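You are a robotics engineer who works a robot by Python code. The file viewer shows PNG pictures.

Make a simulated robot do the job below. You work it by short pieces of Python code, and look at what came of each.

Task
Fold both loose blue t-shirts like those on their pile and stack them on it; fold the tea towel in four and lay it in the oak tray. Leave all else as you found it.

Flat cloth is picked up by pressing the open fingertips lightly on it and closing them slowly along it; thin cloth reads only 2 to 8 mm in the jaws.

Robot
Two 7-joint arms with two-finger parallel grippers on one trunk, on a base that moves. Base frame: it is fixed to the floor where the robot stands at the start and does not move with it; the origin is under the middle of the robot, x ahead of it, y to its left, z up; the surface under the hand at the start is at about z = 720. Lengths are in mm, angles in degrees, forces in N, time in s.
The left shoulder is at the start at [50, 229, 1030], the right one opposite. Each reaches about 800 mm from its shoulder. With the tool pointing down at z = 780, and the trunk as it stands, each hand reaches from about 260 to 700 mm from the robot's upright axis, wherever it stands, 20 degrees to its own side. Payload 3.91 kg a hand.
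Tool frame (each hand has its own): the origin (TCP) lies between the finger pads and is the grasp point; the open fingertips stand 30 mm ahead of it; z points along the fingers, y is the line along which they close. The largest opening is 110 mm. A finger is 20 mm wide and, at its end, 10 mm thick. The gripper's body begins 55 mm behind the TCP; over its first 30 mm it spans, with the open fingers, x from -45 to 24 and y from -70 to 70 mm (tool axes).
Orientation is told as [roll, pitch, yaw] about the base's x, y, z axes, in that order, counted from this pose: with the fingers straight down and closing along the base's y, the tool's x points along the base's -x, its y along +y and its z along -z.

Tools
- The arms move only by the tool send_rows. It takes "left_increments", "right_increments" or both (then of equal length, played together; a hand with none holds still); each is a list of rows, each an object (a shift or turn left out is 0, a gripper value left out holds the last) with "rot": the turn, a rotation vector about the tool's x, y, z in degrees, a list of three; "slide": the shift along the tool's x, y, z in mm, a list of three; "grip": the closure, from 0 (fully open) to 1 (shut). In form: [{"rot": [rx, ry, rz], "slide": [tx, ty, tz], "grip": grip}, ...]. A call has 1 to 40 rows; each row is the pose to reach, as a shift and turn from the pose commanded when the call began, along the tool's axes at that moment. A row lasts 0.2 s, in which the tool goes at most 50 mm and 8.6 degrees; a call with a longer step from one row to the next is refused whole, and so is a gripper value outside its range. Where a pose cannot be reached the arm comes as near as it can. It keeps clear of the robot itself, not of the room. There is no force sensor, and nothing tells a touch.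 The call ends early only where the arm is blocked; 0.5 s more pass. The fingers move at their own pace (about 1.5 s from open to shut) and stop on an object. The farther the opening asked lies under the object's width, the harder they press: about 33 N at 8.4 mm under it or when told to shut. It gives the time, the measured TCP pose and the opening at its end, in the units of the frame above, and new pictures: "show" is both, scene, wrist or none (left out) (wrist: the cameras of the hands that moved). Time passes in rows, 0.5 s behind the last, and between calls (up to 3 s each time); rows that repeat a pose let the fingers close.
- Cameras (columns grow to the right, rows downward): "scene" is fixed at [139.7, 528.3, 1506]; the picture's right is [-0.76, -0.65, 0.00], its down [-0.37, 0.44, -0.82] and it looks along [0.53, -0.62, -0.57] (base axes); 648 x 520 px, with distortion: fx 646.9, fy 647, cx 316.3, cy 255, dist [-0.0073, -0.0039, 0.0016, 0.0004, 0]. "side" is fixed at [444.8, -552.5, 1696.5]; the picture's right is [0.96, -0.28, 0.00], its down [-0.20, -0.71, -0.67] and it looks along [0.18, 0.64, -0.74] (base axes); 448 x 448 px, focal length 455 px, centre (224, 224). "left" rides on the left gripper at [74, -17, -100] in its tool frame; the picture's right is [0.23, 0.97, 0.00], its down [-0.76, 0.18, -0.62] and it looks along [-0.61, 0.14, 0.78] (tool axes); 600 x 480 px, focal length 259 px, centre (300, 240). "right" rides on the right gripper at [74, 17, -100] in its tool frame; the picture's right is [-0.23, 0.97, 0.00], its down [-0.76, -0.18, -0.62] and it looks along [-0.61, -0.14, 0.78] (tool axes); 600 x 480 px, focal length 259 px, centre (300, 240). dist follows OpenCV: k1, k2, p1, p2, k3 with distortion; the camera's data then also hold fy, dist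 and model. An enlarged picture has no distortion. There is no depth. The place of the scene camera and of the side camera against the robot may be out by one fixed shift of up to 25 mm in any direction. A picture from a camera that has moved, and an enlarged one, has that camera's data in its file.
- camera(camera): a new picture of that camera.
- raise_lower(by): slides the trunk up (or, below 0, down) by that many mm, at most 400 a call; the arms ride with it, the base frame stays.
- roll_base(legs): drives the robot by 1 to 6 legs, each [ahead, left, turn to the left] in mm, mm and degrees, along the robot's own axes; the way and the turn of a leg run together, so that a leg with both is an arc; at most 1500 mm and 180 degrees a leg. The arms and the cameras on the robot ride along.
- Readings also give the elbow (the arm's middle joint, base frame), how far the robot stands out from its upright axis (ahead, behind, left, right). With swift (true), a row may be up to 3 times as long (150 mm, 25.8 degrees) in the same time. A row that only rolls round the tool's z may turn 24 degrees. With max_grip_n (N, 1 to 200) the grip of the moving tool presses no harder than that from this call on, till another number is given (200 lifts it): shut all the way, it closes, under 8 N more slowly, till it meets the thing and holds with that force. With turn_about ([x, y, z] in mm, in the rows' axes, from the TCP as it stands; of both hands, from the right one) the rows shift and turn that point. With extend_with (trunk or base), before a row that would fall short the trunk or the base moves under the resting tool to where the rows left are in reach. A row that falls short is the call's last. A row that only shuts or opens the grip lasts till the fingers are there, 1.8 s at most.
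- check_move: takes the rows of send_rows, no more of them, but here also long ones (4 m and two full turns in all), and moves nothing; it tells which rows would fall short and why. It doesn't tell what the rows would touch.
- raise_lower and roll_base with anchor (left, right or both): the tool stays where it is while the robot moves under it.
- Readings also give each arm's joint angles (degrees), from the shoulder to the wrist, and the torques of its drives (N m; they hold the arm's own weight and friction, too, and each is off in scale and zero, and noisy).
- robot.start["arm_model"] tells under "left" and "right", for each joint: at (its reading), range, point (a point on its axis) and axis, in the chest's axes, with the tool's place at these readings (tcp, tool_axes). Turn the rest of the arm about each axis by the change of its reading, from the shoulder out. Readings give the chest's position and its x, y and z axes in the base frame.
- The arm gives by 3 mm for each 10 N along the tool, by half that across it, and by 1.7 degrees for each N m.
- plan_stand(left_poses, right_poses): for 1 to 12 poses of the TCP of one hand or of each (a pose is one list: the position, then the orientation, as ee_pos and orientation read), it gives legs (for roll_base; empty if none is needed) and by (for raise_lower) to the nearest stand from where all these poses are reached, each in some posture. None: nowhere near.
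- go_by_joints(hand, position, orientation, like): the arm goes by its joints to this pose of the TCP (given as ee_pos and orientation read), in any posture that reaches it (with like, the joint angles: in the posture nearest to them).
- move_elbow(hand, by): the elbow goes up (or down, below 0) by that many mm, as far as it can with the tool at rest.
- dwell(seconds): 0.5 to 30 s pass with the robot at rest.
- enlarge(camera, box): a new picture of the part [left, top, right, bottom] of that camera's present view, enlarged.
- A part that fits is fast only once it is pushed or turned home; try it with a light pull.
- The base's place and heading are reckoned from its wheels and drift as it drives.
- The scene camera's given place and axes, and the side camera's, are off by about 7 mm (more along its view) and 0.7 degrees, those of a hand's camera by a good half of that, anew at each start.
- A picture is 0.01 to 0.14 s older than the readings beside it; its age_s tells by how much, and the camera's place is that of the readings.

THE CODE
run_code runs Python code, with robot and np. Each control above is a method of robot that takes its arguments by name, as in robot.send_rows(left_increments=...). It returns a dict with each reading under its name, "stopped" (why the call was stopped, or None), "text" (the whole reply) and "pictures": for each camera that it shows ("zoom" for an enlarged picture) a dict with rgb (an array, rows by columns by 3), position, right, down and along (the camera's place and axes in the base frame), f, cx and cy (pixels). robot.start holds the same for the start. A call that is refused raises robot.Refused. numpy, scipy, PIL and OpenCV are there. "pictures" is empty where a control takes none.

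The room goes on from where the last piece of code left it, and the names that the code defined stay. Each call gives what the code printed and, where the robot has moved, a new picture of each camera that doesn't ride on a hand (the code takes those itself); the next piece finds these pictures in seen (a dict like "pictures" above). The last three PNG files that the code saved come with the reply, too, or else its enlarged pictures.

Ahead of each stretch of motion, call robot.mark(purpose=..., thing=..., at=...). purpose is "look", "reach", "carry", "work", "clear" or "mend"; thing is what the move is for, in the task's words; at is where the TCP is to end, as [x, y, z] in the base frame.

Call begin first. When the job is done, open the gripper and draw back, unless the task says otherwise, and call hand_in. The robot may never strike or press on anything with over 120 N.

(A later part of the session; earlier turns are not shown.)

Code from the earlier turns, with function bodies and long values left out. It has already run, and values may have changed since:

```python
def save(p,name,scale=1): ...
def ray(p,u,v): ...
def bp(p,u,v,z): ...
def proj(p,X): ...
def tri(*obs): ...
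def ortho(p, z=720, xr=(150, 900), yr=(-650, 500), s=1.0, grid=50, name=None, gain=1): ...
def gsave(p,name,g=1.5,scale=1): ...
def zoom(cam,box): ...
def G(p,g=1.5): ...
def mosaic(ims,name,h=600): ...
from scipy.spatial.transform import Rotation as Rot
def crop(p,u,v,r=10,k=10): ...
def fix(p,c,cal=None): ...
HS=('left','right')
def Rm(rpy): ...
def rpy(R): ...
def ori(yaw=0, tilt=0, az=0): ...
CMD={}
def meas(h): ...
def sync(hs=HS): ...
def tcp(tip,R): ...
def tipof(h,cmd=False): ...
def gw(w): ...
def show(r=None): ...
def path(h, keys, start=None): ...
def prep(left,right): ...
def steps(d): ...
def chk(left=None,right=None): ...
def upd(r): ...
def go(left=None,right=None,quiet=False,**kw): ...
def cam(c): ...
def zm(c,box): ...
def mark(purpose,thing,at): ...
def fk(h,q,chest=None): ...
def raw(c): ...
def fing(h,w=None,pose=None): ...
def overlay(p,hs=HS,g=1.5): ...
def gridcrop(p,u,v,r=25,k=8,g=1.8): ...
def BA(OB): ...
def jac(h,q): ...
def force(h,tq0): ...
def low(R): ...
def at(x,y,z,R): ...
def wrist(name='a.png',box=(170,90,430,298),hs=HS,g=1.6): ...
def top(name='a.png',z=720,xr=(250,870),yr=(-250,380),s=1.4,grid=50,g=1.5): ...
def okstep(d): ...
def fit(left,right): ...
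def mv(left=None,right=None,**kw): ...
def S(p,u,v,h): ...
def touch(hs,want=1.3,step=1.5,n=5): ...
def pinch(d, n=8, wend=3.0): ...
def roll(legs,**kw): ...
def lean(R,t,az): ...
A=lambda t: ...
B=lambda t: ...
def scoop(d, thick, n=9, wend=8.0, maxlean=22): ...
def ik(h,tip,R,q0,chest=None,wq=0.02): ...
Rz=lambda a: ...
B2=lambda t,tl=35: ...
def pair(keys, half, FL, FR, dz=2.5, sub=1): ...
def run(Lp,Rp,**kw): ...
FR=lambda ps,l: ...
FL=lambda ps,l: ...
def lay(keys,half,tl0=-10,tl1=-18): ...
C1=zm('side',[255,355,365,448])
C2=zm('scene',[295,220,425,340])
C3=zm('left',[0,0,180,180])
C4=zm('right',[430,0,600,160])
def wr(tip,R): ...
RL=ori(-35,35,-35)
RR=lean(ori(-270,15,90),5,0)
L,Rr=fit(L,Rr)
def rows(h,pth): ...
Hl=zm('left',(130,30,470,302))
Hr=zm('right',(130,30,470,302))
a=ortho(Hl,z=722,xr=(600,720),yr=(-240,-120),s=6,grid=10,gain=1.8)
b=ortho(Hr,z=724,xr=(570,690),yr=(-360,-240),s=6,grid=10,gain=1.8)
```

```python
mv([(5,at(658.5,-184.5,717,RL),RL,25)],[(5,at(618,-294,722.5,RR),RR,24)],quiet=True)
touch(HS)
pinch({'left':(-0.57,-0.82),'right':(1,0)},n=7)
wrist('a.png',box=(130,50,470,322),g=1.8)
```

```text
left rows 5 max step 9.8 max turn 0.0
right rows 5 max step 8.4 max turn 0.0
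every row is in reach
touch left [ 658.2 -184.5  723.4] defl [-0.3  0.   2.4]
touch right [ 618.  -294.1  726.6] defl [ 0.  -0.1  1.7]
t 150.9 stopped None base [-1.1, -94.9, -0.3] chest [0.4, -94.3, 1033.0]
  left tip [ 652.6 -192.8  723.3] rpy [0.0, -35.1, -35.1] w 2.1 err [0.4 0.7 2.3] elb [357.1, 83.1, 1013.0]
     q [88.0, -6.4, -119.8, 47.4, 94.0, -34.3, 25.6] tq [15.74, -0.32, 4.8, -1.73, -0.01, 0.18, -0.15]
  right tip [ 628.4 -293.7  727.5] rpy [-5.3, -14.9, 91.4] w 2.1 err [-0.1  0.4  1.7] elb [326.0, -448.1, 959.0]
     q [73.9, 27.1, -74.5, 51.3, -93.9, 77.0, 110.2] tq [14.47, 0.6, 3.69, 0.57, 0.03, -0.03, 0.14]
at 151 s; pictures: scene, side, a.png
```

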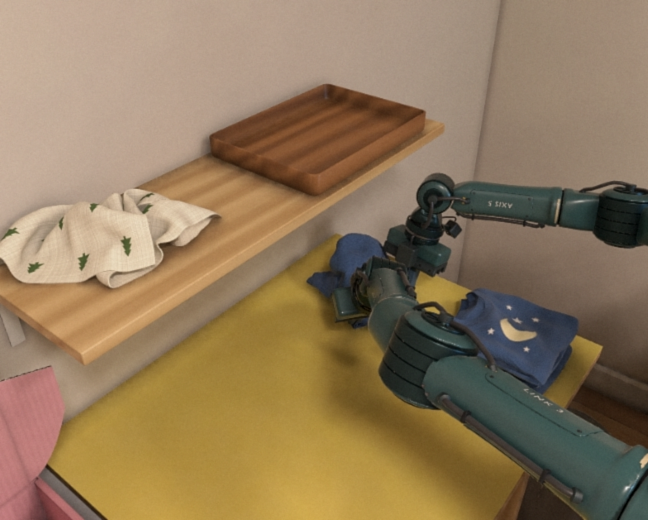

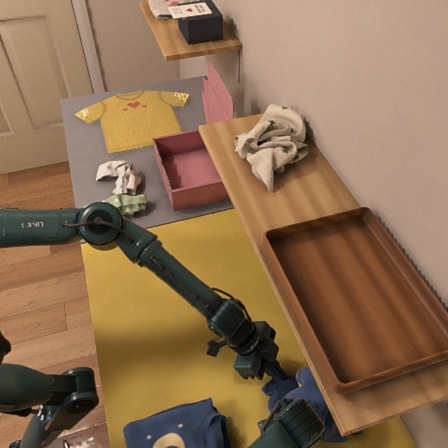

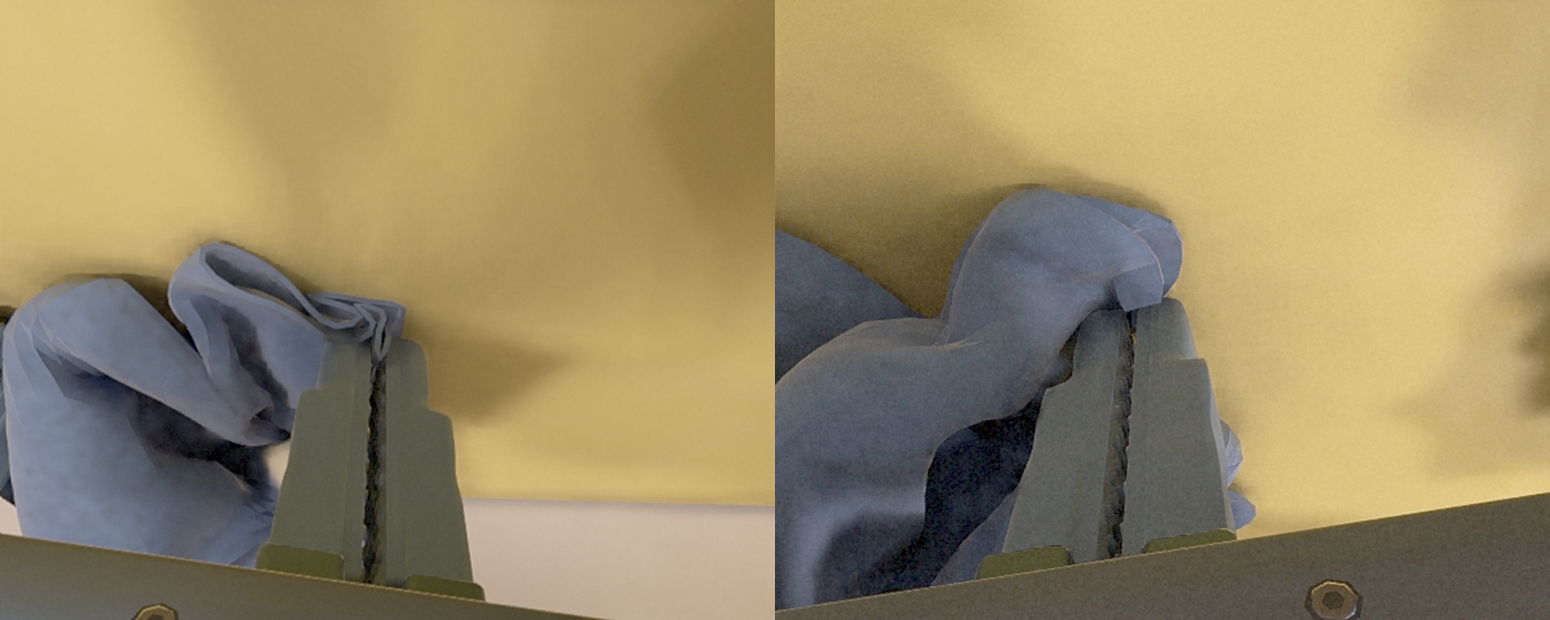

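```python
mark('carry','crumpled blue t-shirt, draw it out and open it',(470,190,930))
L=[(2,(648,-182,738),RL,0),(9,(610,0,775),ori(-10,30,-15),0),(15,(540,150,830),ori(10,20,0),0),(20,(470,190,900),ori(20,12,0),0)]
Rr=[(2,(624,-290,738),lean(ori(-268,13,90),9,0),0),(9,(595,-195,775),lean(ori(-245,6,90),22,0),0),(15,(540,-85,830),ori(-215,20,0),0),(20,(470,-60,900),ori(-195,12,0),0)]
mv(L,Rr)
mosaic([G(zoom('side',[70,220,330,448]),1.7),G(zoom('scene',[200,200,560,520]),1.7)],'a.png',700); wrist('b.png',box=(0,0,600,400))
```

```text
left rows 20 max step 31.8 max turn 4.1
right rows 20 max step 26.3 max turn 5.2
every row is in reach
t 155.4 stopped None base [-1.1, -94.9, -0.3] chest [1.0, -94.4, 1033.5]
  left tip [469.5 190.2 900.4] rpy [-4.2, -11.2, 20.4] w 2.1 err [-0.5  0.2  0.4] elb [199.1, 390.1, 1130.1]
     q [126.5, 58.5, -120.2, 109.3, 99.2, -77.6, 66.4] tq [10.69, -3.28, 8.17, -2.52, -0.12, 0.16, -0.12]
  right tip [469.8 -59.6 899.9] rpy [-3.3, 11.5, 164.5] w 1.8 err [-0.2  0.3 -0.1] elb [359.0, -348.9, 1060.9]
     q [94.5, 8.2, -80.5, 88.8, -97.7, 98.0, 94.5] tq [13.86, -0.16, 5.94, -0.94, -0.29, -0.02, 0.14]
at 156 s; pictures: scene, side, a.png, b.png
```

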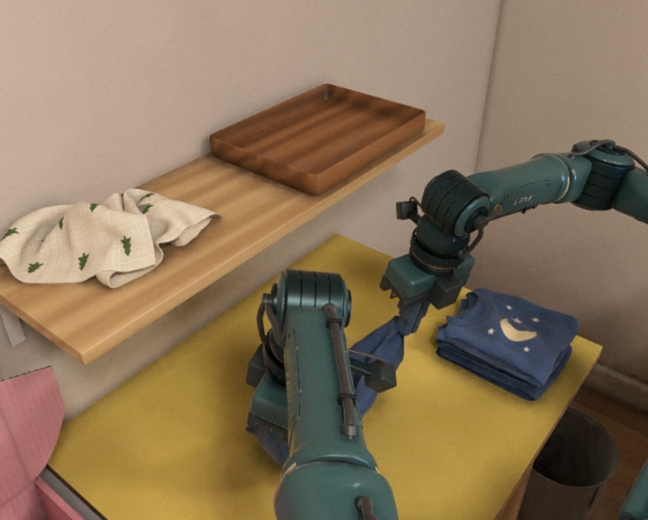

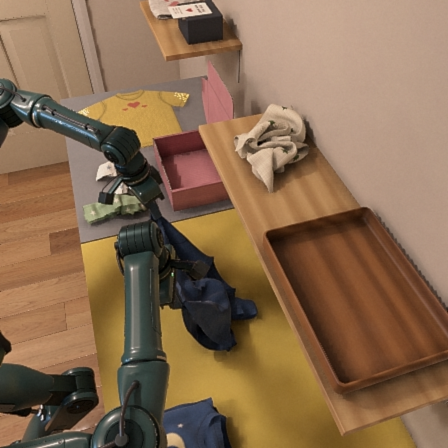

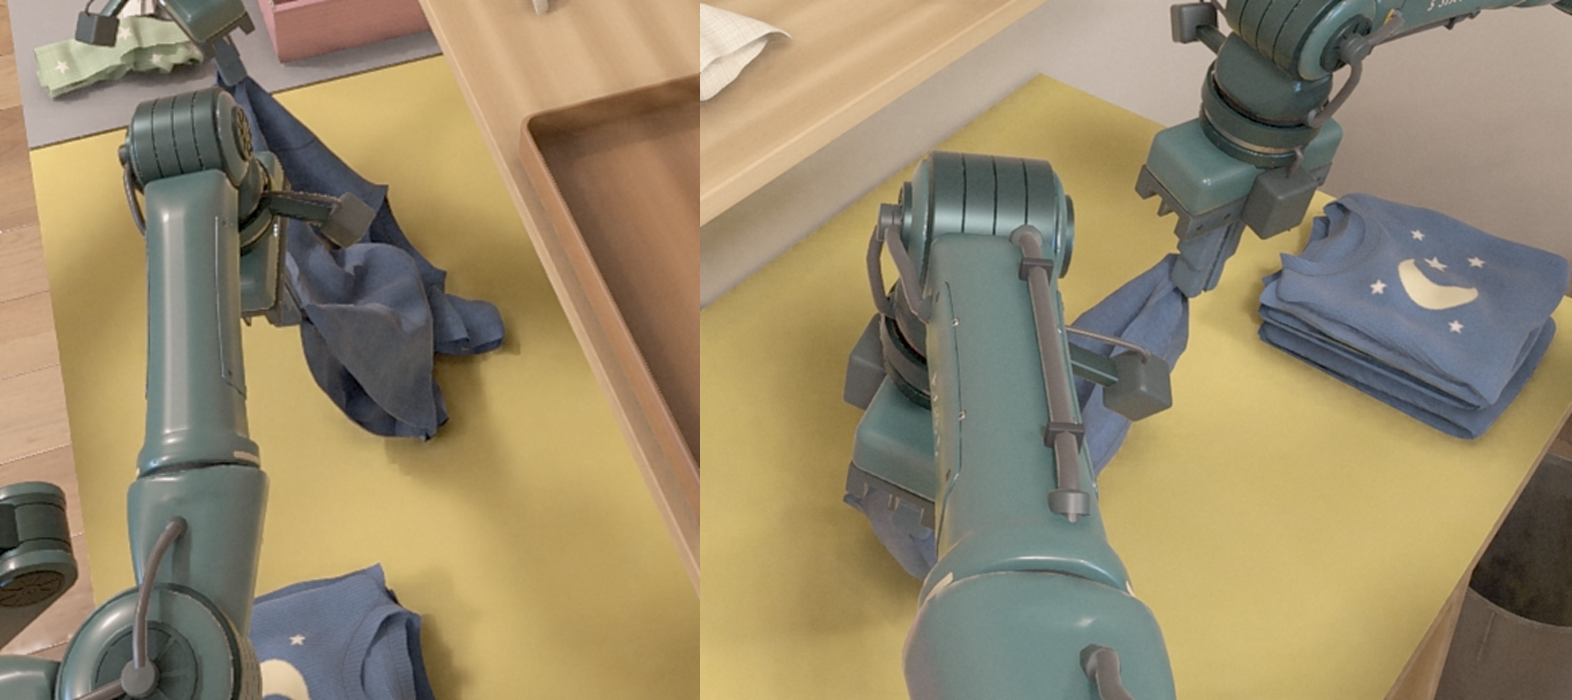

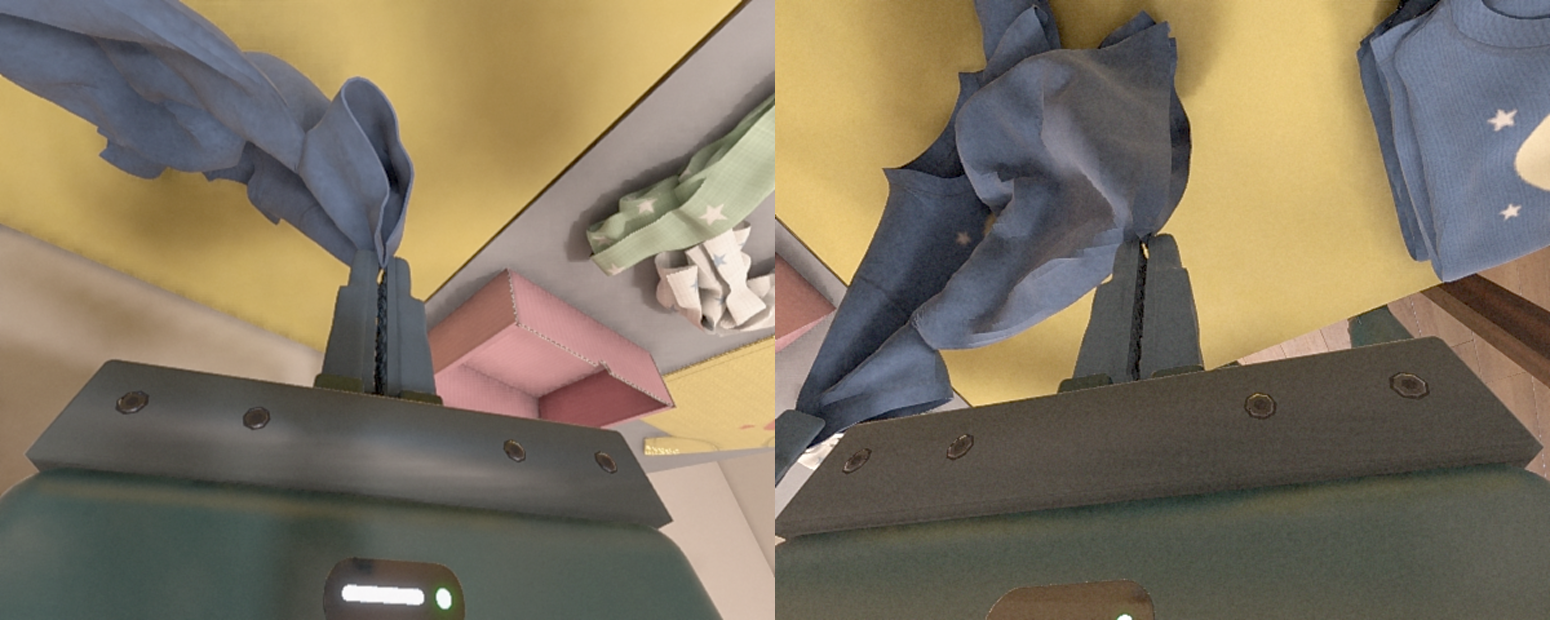

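```python
mark('carry','crumpled blue t-shirt, hang it out',(400,205,1230))
L=[(8,(430,205,1060),ori(20,25,0),0),(15,(410,205,1215),ori(20,40,0),0)]
Rr=[(8,(430,-80,1030),ori(-185,25,0),0),(15,(410,-88,1160),ori(-180,40,0),0)]
mv(L,Rr)
roll([[0,145,0]],anchor='both')
mosaic([G(zoom('side',[20,120,330,448]),1.7),G(zoom('scene',[150,100,640,520]),1.7)],'a.png',800); wrist('b.png',box=(0,0,600,400))
```

```text
left rows 15 max step 29.2 max turn 2.5
right rows 15 max step 24.5 max turn 2.6
every row is in reach
t 159.8 stopped None base [-1.0, -94.9, -0.3] chest [0.9, -94.4, 1033.1]
  left tip [ 409.4  204.9 1215.2] rpy [-15.7, -37.3, 25.4] w 2.1 err [-0.6 -0.3  0.2] elb [129.1, 389.1, 1192.1]
     q [154.8, 58.8, -98.5, 101.2, 104.8, -100.2, 62.7] tq [6.8, -5.02, 4.95, -3.85, -0.68, 0.56, -0.06]
  right tip [ 409.8  -88.2 1159.9] rpy [-0.2, 39.7, 179.9] w 1.8 err [-0.1 -0.3  0. ] elb [258.0, -381.1, 1257.2]
     q [136.8, 14.2, -82.1, 96.4, -82.0, 98.5, 83.3] tq [9.06, 1.63, 4.09, -5.05, -0.62, 0.19, 0.05]
t 163.2 stopped None base [1.8, 50.5, -0.5] chest [1.2, 51.4, 1032.8]
  left tip [ 409.9  205.2 1215.9] rpy [-15.8, -37.2, 25.4] w 2.1 err [0. 0. 0.] elb [171.0, 459.1, 1256.9]
     q [152.5, 38.8, -95.5, 100.7, 108.8, -95.6, 81.9] tq [7.8, -2.28, 4.99, -5.4, -0.92, 0.37, -0.1]
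  right tip [ 409.8  -87.5 1160.2] rpy [0.1, 39.8, -179.9] w 1.8 err [0. 0. 0.] elb [225.9, -361.0, 1212.1]
     q [134.7, 39.8, -79.3, 111.0, -81.4, 101.5, 72.3] tq [8.04, -2.19, 3.96, -4.57, -0.64, 0.03, 0.11]
stands out [420.0, 300.0, 470.0, 470.0]
at 164 s; pictures: scene, side, a.png, b.png
```

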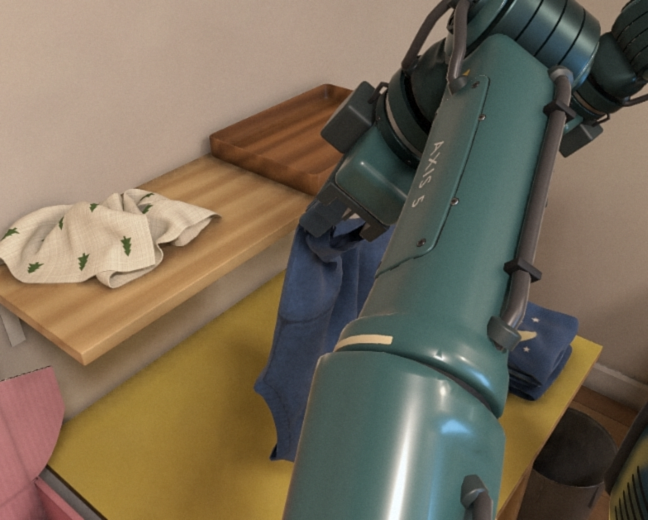

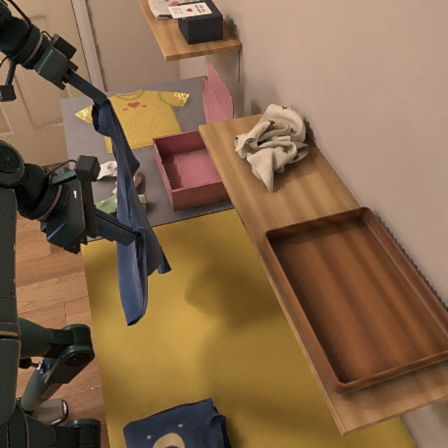

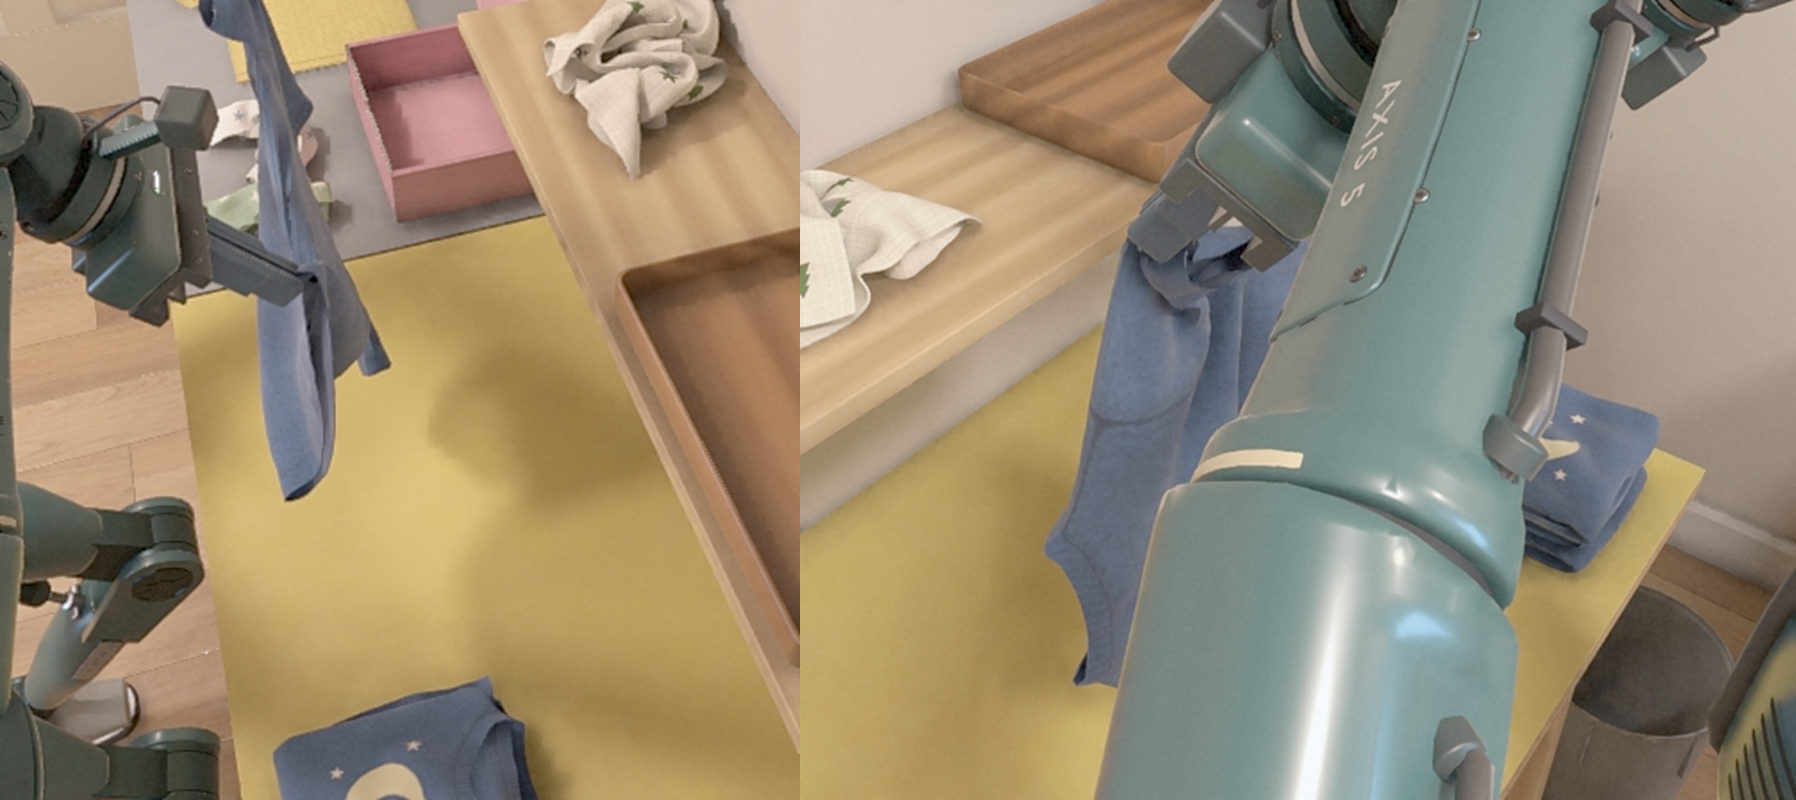

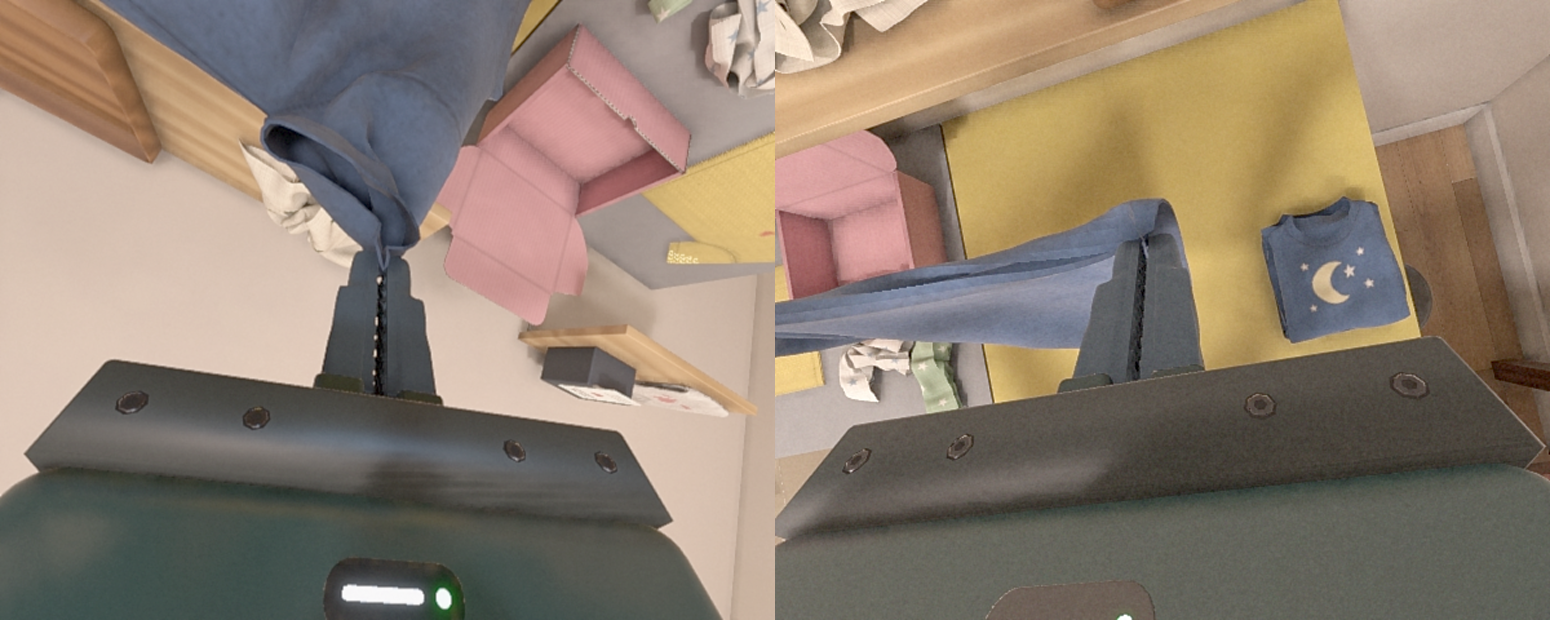

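```python
ps=cam('side'); print([bp(ps,165,272,z).round(0) for z in (740,760,780)],[bp(ps,130,324,z).round(0) for z in (850,870)])
pc=cam('scene'); print('collar',[bp(pc,254,388,z).round(0) for z in (1000,1030)],[bp(pc,270,458,z).round(0) for z in (900,930)])
mosaic([G(cam('left'),1.6),G(zm('side',[80,80,220,340]),1.8)],'a.png',800)
for x0 in (215,245):
    L=[(9,(x0,182,1215),ori(15,18,0),0),(12,(x0,182,1150),ori(15,18,0),0),(20,(330,182,1130),ori(15,30,0),0)]
    Rr=[(9,(x0,-108,1140),ori(-180,18,0),0),(12,(x0,-108,1075),ori(-180,18,0),0),(20,(330,-108,1055),ori(-180,30,0),0)]
    chk(*fit(L,Rr))
```

```text
[array([465., 141., 740.]), array([465., 127., 760.]), array([464., 112., 780.])] [array([367., -49., 850.]), array([369., -62., 870.])]
collar [array([ 477.,  216., 1000.]), array([ 456.,  235., 1030.])] [array([461., 215., 900.]), array([444., 231., 930.])]
left rows 20 max step 31.2 max turn 3.1
right rows 20 max step 31.2 max turn 3.0
left hand would fall short: row 6, 7, 8, 9, 10, 11, 12, 13, 14, 15, 16, 17, 18, 19, 20 (row 6: the arm would meet the robot's body; short by 10.0 mm and 1.0 degrees; another posture of the arm reaches the last pose; with extend_with the robot looks for a place from which the rows are in reach)
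left rows 20 max step 30.1 max turn 3.1
right rows 20 max step 29.1 max turn 3.0
left hand would fall short: row 8, 9, 10, 11, 12, 13, 14, 15, 16, 17, 18, 19, 20 (row 8: the arm would meet the robot's body; short by 10.0 mm and 2.0 degrees; another posture of the arm reaches the last pose; with extend_with the robot looks for a place from which the rows are in reach)
at 164 s; pictures: scene, side, a.png
```

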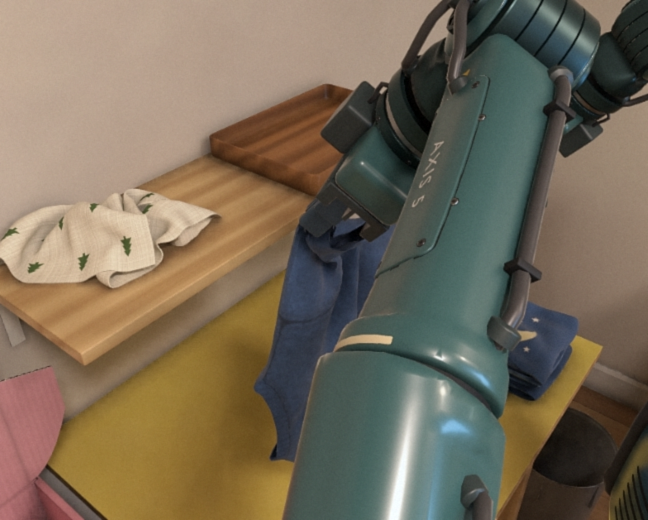

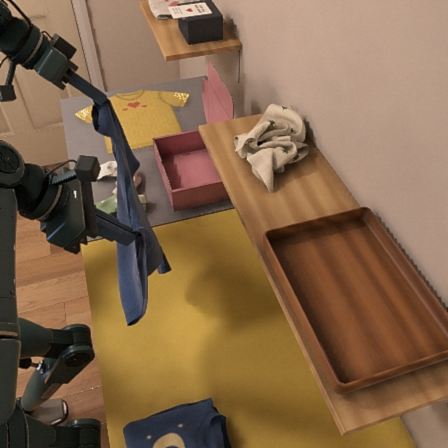

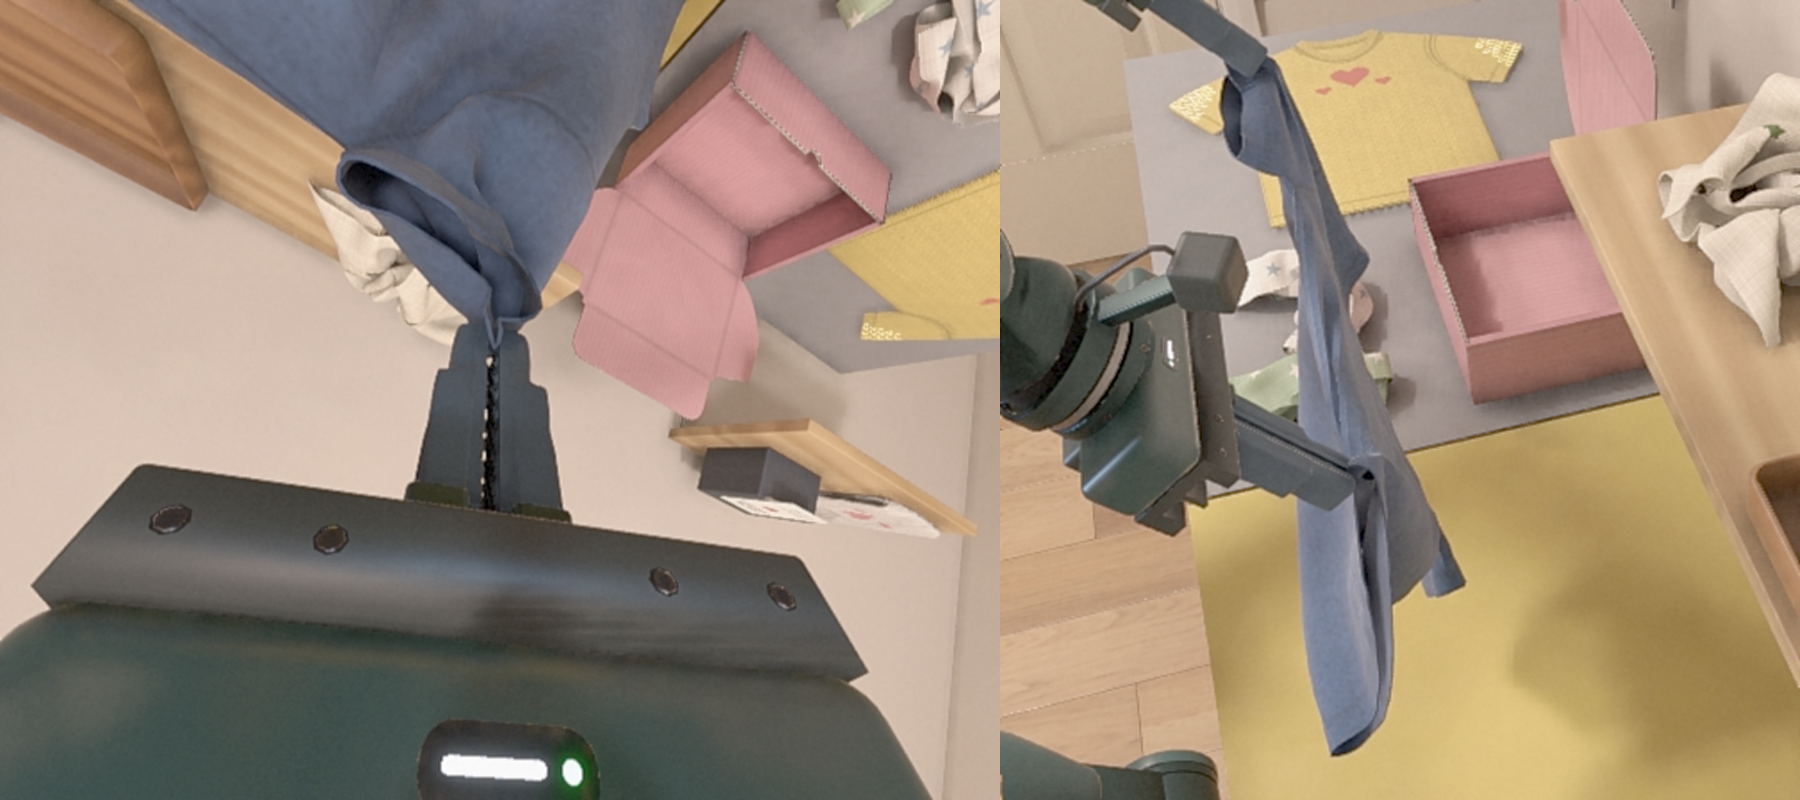

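```python
mark('work','blue t-shirt, spread it over the table edge',(600,182,870))
roll([[-180,0,0]])
xl=tipof('left')[0]; print(xl)
mv([(4,(200,186,1185),ori(15,30,0),0),(10,(195,182,1040),ori(10,20,0),0)],[(4,(205,-102,1115),ori(-180,30,0),0),(10,(205,-110,962),ori(-180,20,0),0)])
mosaic([G(cam('left'),1.6),G(cam('right'),1.6)],'a.png',700)
```

```text
t 165.8 stopped None base [-174.2, 52.6, 0.4] chest [-174.3, 49.6, 1032.6]
  left tip [ 233.4  206.3 1215.6] rpy [-15.8, -37.2, 25.8] w 2.1 err [0. 0. 0.] elb [-7.0, 458.2, 1257.0]
     q [152.5, 38.8, -95.5, 100.7, 108.8, -95.6, 81.9] tq [8.23, -2.05, 4.89, -4.89, -0.94, 0.34, -0.03]
  right tip [ 235.1  -86.4 1159.9] rpy [0.1, 39.8, -179.5] w 1.8 err [0. 0. 0.] elb [53.9, -361.3, 1212.1]
     q [134.7, 39.7, -79.3, 111.0, -81.4, 101.5, 72.3] tq [8.62, -2.19, 4.0, -4.26, -0.7, -0.04, 0.13]
stands out [420.0, 300.0, 470.0, 470.0]
233.3681243285847
left rows 10 max step 32.9 max turn 3.3
right rows 10 max step 34.4 max turn 2.8
every row is in reach
t 169.0 stopped None base [-176.7, 47.5, 0.0] chest [-174.7, 49.5, 1032.1]
  left tip [ 195.2  182.1 1040.4] rpy [-3.6, -19.7, 10.4] w 2.1 err [0.2 0.1 0.4] elb [37.0, 469.0, 1216.1]
     q [139.1, 41.3, -98.9, 119.8, 114.1, -88.5, 86.1] tq [9.17, -1.16, 5.88, -4.57, -0.57, -0.03, -0.13]
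  right tip [ 205.3 -110.2  962.4] rpy [0.0, 20.0, 179.8] w 1.8 err [ 0.3 -0.2  0.4] elb [69.9, -401.9, 1130.0]
     q [116.9, 49.8, -88.4, 129.5, -82.2, 92.6, 80.4] tq [9.57, -1.27, 4.86, -3.38, -0.35, 0.19, 0.06]
at 169 s; pictures: scene, side, a.png
```

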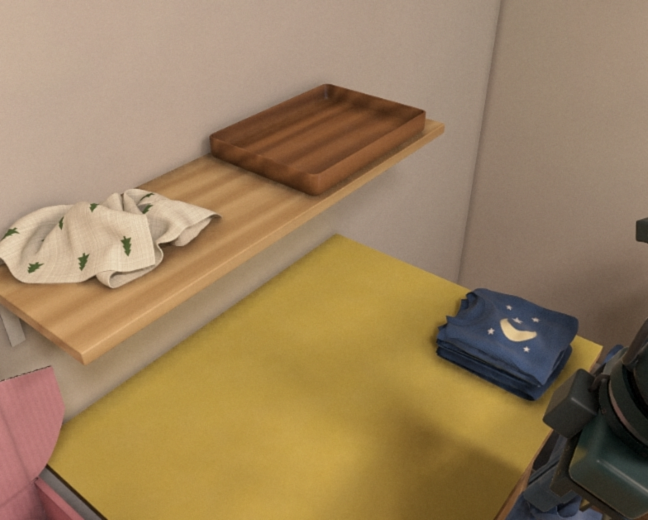

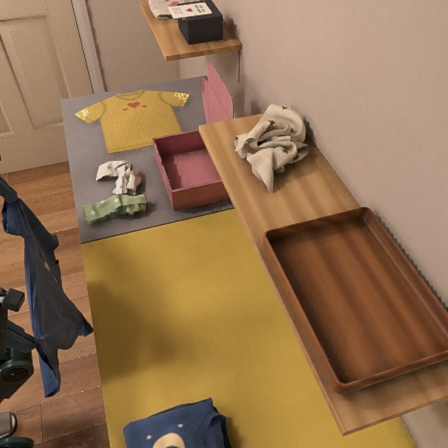

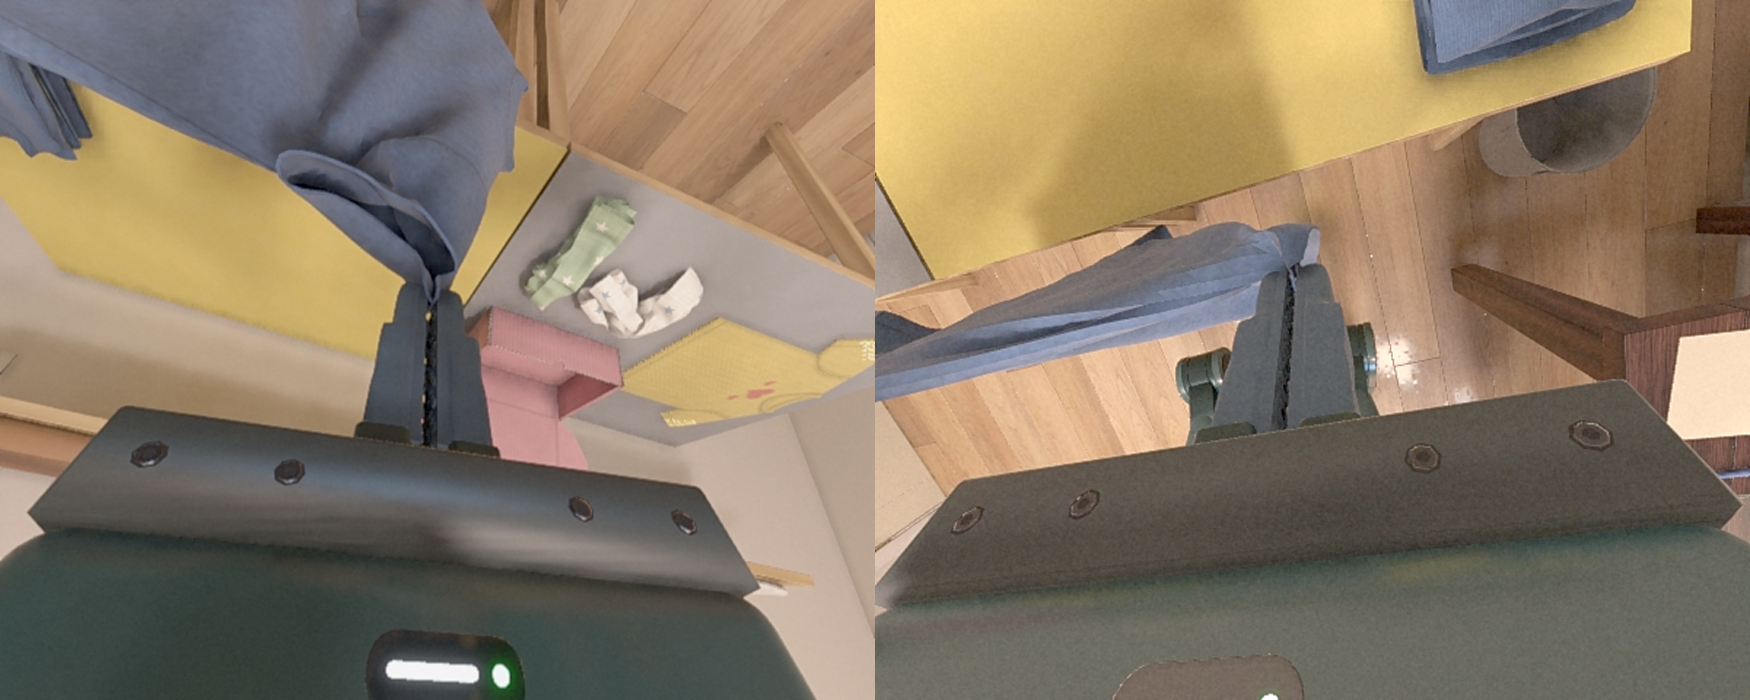

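```python
mv([(6,(265,181,965),ori(8,24,0),0)],[(6,(275,-112,887),ori(-180,24,0),0)],quiet=True)
roll([[175,0,0]])
mv([(6,(540,181,915),ori(5,42,0),0),(11,(615,181,850),ori(5,48,0),0)],[(6,(548,-113,836),ori(-180,38,0),0),(11,(622,-113,772),ori(-180,42,0),0)])
top('b.png',xr=(230,800),s=1.4)
mosaic([G(cam('left'),1.6),G(cam('right'),1.6)],'a.png',700)
```

```text
left rows 6 max step 24.6 max turn 0.9
right rows 6 max step 24.6 max turn 0.8
every row is in reach
t 174.1 stopped None base [3.0, 52.9, 0.8] chest [1.3, 51.2, 1032.6]
  left tip [440.5 183.9 964.9] rpy [-3.3, -23.8, 8.8] w 2.1 err [0. 0. 0.] elb [246.0, 465.1, 1187.0]
     q [129.1, 39.5, -107.2, 119.1, 96.7, -78.0, 84.7] tq [11.33, -0.65, 6.85, -3.88, -0.58, -0.02, -0.19]
  right tip [ 451.5 -109.6  887.1] rpy [-0.1, 23.9, -179.8] w 1.8 err [0. 0. 0.] elb [266.9, -396.0, 1089.9]
     q [105.6, 48.7, -96.1, 124.1, -101.6, 82.9, 76.7] tq [10.94, -0.92, 5.46, -2.04, -0.38, 0.08, 0.06]
stands out [480.0, 300.0, 480.0, 510.0]
left rows 11 max step 26.0 max turn 3.6
right rows 11 max step 25.7 max turn 2.8
every row is in reach
t 177.5 stopped None base [0.5, 49.5, 0.6] chest [1.8, 51.2, 1031.8]
  left tip [613.7 180.8 849.9] rpy [-5.5, -47.7, 7.5] w 2.1 err [-1.3 -0.2 -0.1] elb [313.9, 424.0, 1108.8]
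     q [108.3, 30.3, -120.0, 102.2, 48.5, -56.7, 96.7] tq [16.03, 0.27, 7.85, -2.11, -0.92, -0.18, -0.13]
  right tip [ 621.6 -112.9  771.9] rpy [0.0, 41.7, 179.9] w 1.8 err [-0.3  0.1  0. ] elb [311.0, -351.0, 1016.9]
     q [87.8, 38.1, -104.3, 96.3, -135.8, 58.5, 77.2] tq [13.88, 0.36, 6.17, -0.91, -0.53, 0.02, 0.05]
at 178 s; pictures: scene, side, b.png, a.png
```

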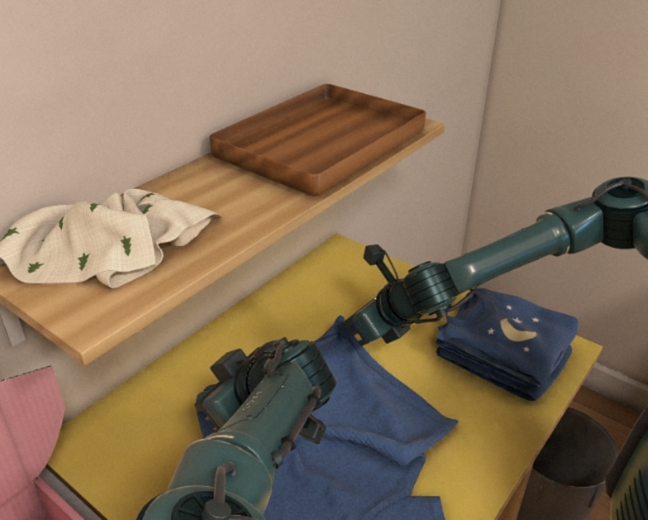

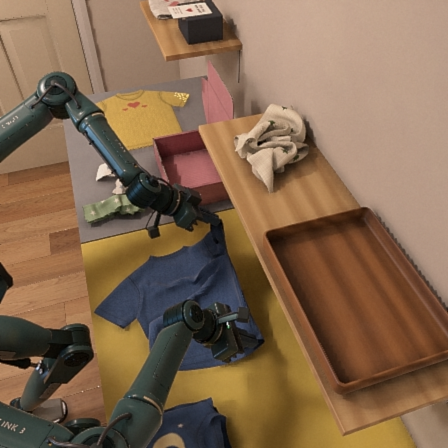

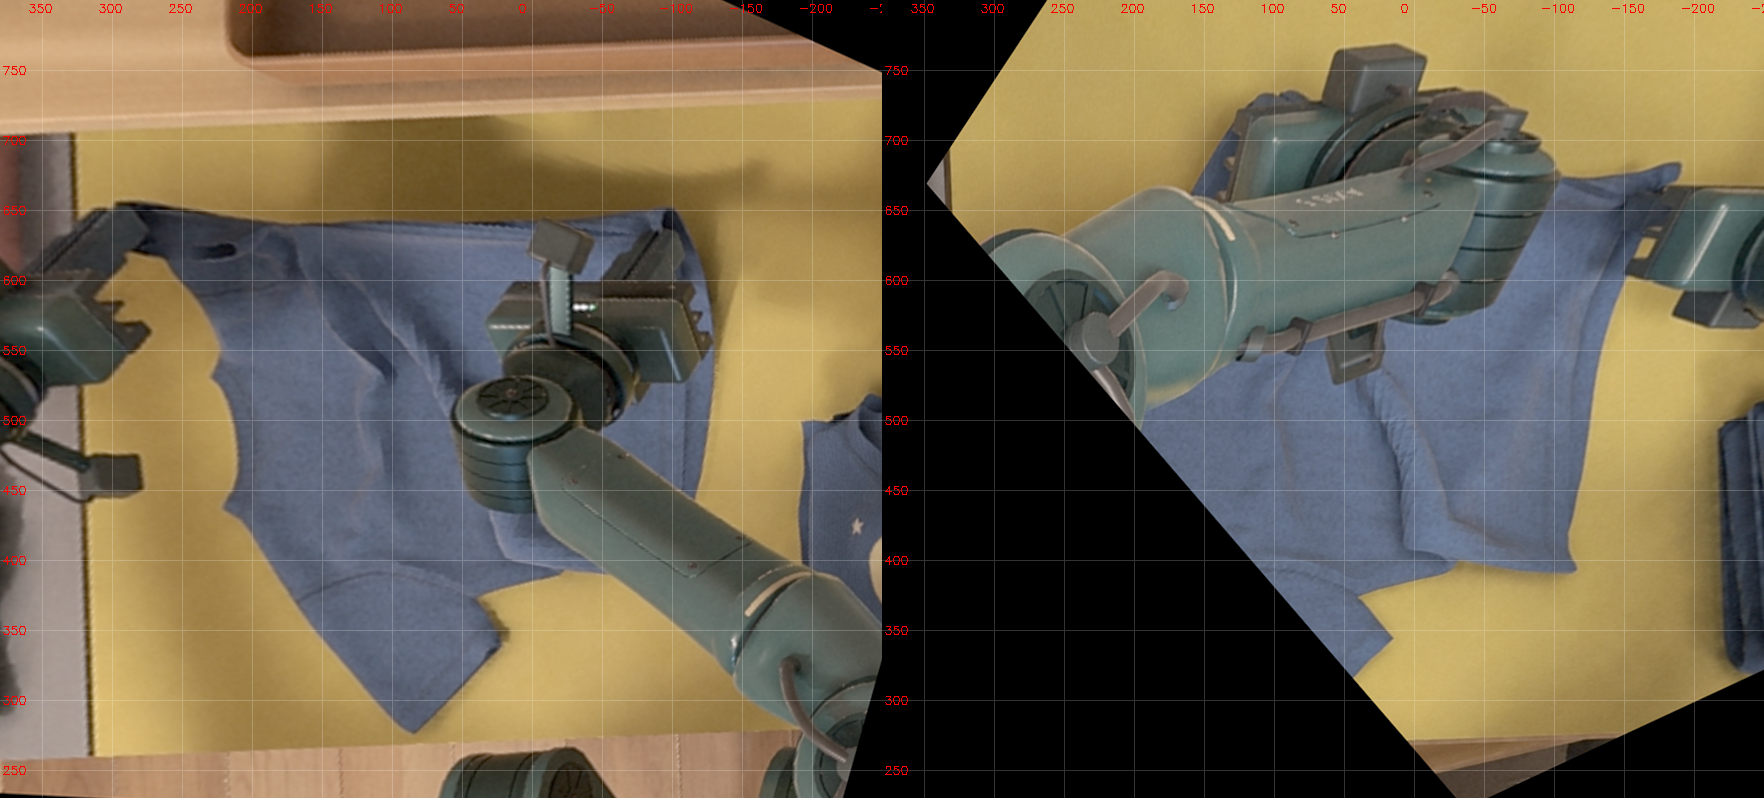

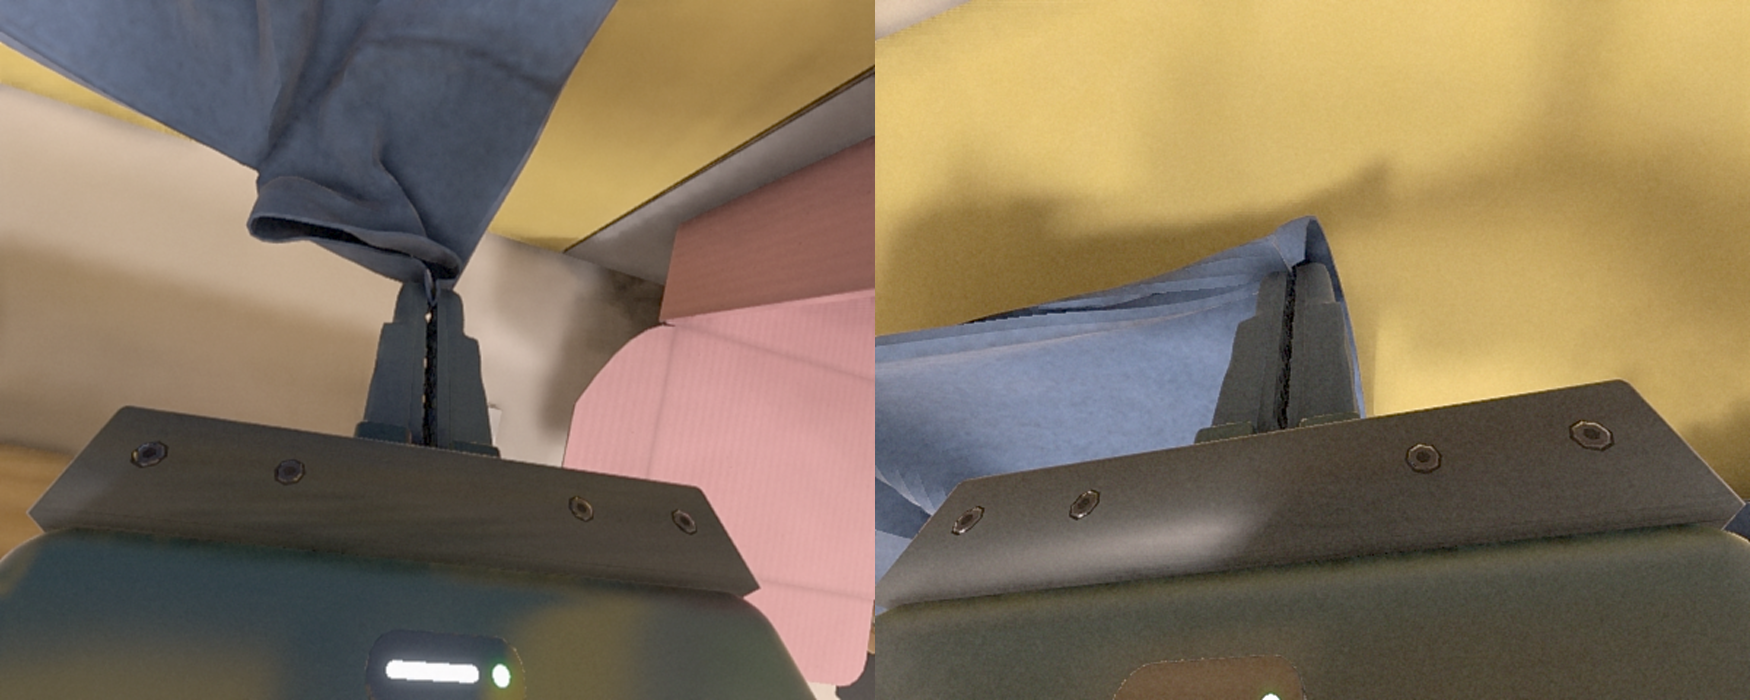

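```python
mark('work','blue t-shirt, lay it flat',(698,182,760))
mv([(5,(680,182,785),ori(0,42,0),0),(9,(716,184,738),ori(-10,37,0),0),(12,(720,184,737),ori(-10,37,0),28),(15,(712,184,775),ori(-10,38,0),34),(23,(520,190,830),ori(-35,12,0),30)],
   [(5,(660,-115,752),ori(-180,40,0),0),(9,(681,-117,734),ori(-180,36,0),0),(12,(685,-117,733),ori(-180,36,0),24),(15,(678,-120,772),ori(-180,38,0),30),(23,(520,-150,840),ori(-140,12,0),30)])
top('b.png',xr=(230,800),s=1.4)
```

```text
left rows 23 max step 34.0 max turn 5.5
right rows 23 max step 29.4 max turn 7.2
every row is in reach
t 183.1 stopped None base [0.5, 49.5, 0.6] chest [1.9, 51.2, 1032.6]
  left tip [519.2 190.1 830.6] rpy [6.9, -10.0, -35.7] w 30.2 err [-0.9  0.2  0.6] elb [306.0, 426.0, 1130.0]
     q [112.8, 30.8, -118.3, 97.4, 97.0, -66.2, 27.3] tq [14.93, -0.24, 7.54, -2.17, -0.31, 0.1, -0.08]
  right tip [ 519.3 -150.3  840.1] rpy [7.8, 9.3, -139.5] w 30.4 err [-0.8 -0.3  0.1] elb [283.0, -381.2, 1082.9]
     q [103.6, 45.1, -104.0, 100.5, -91.4, 77.2, 16.1] tq [12.66, -1.3, 6.3, -1.59, -0.24, 0.0, 0.16]
at 183 s; pictures: scene, side, b.png
```

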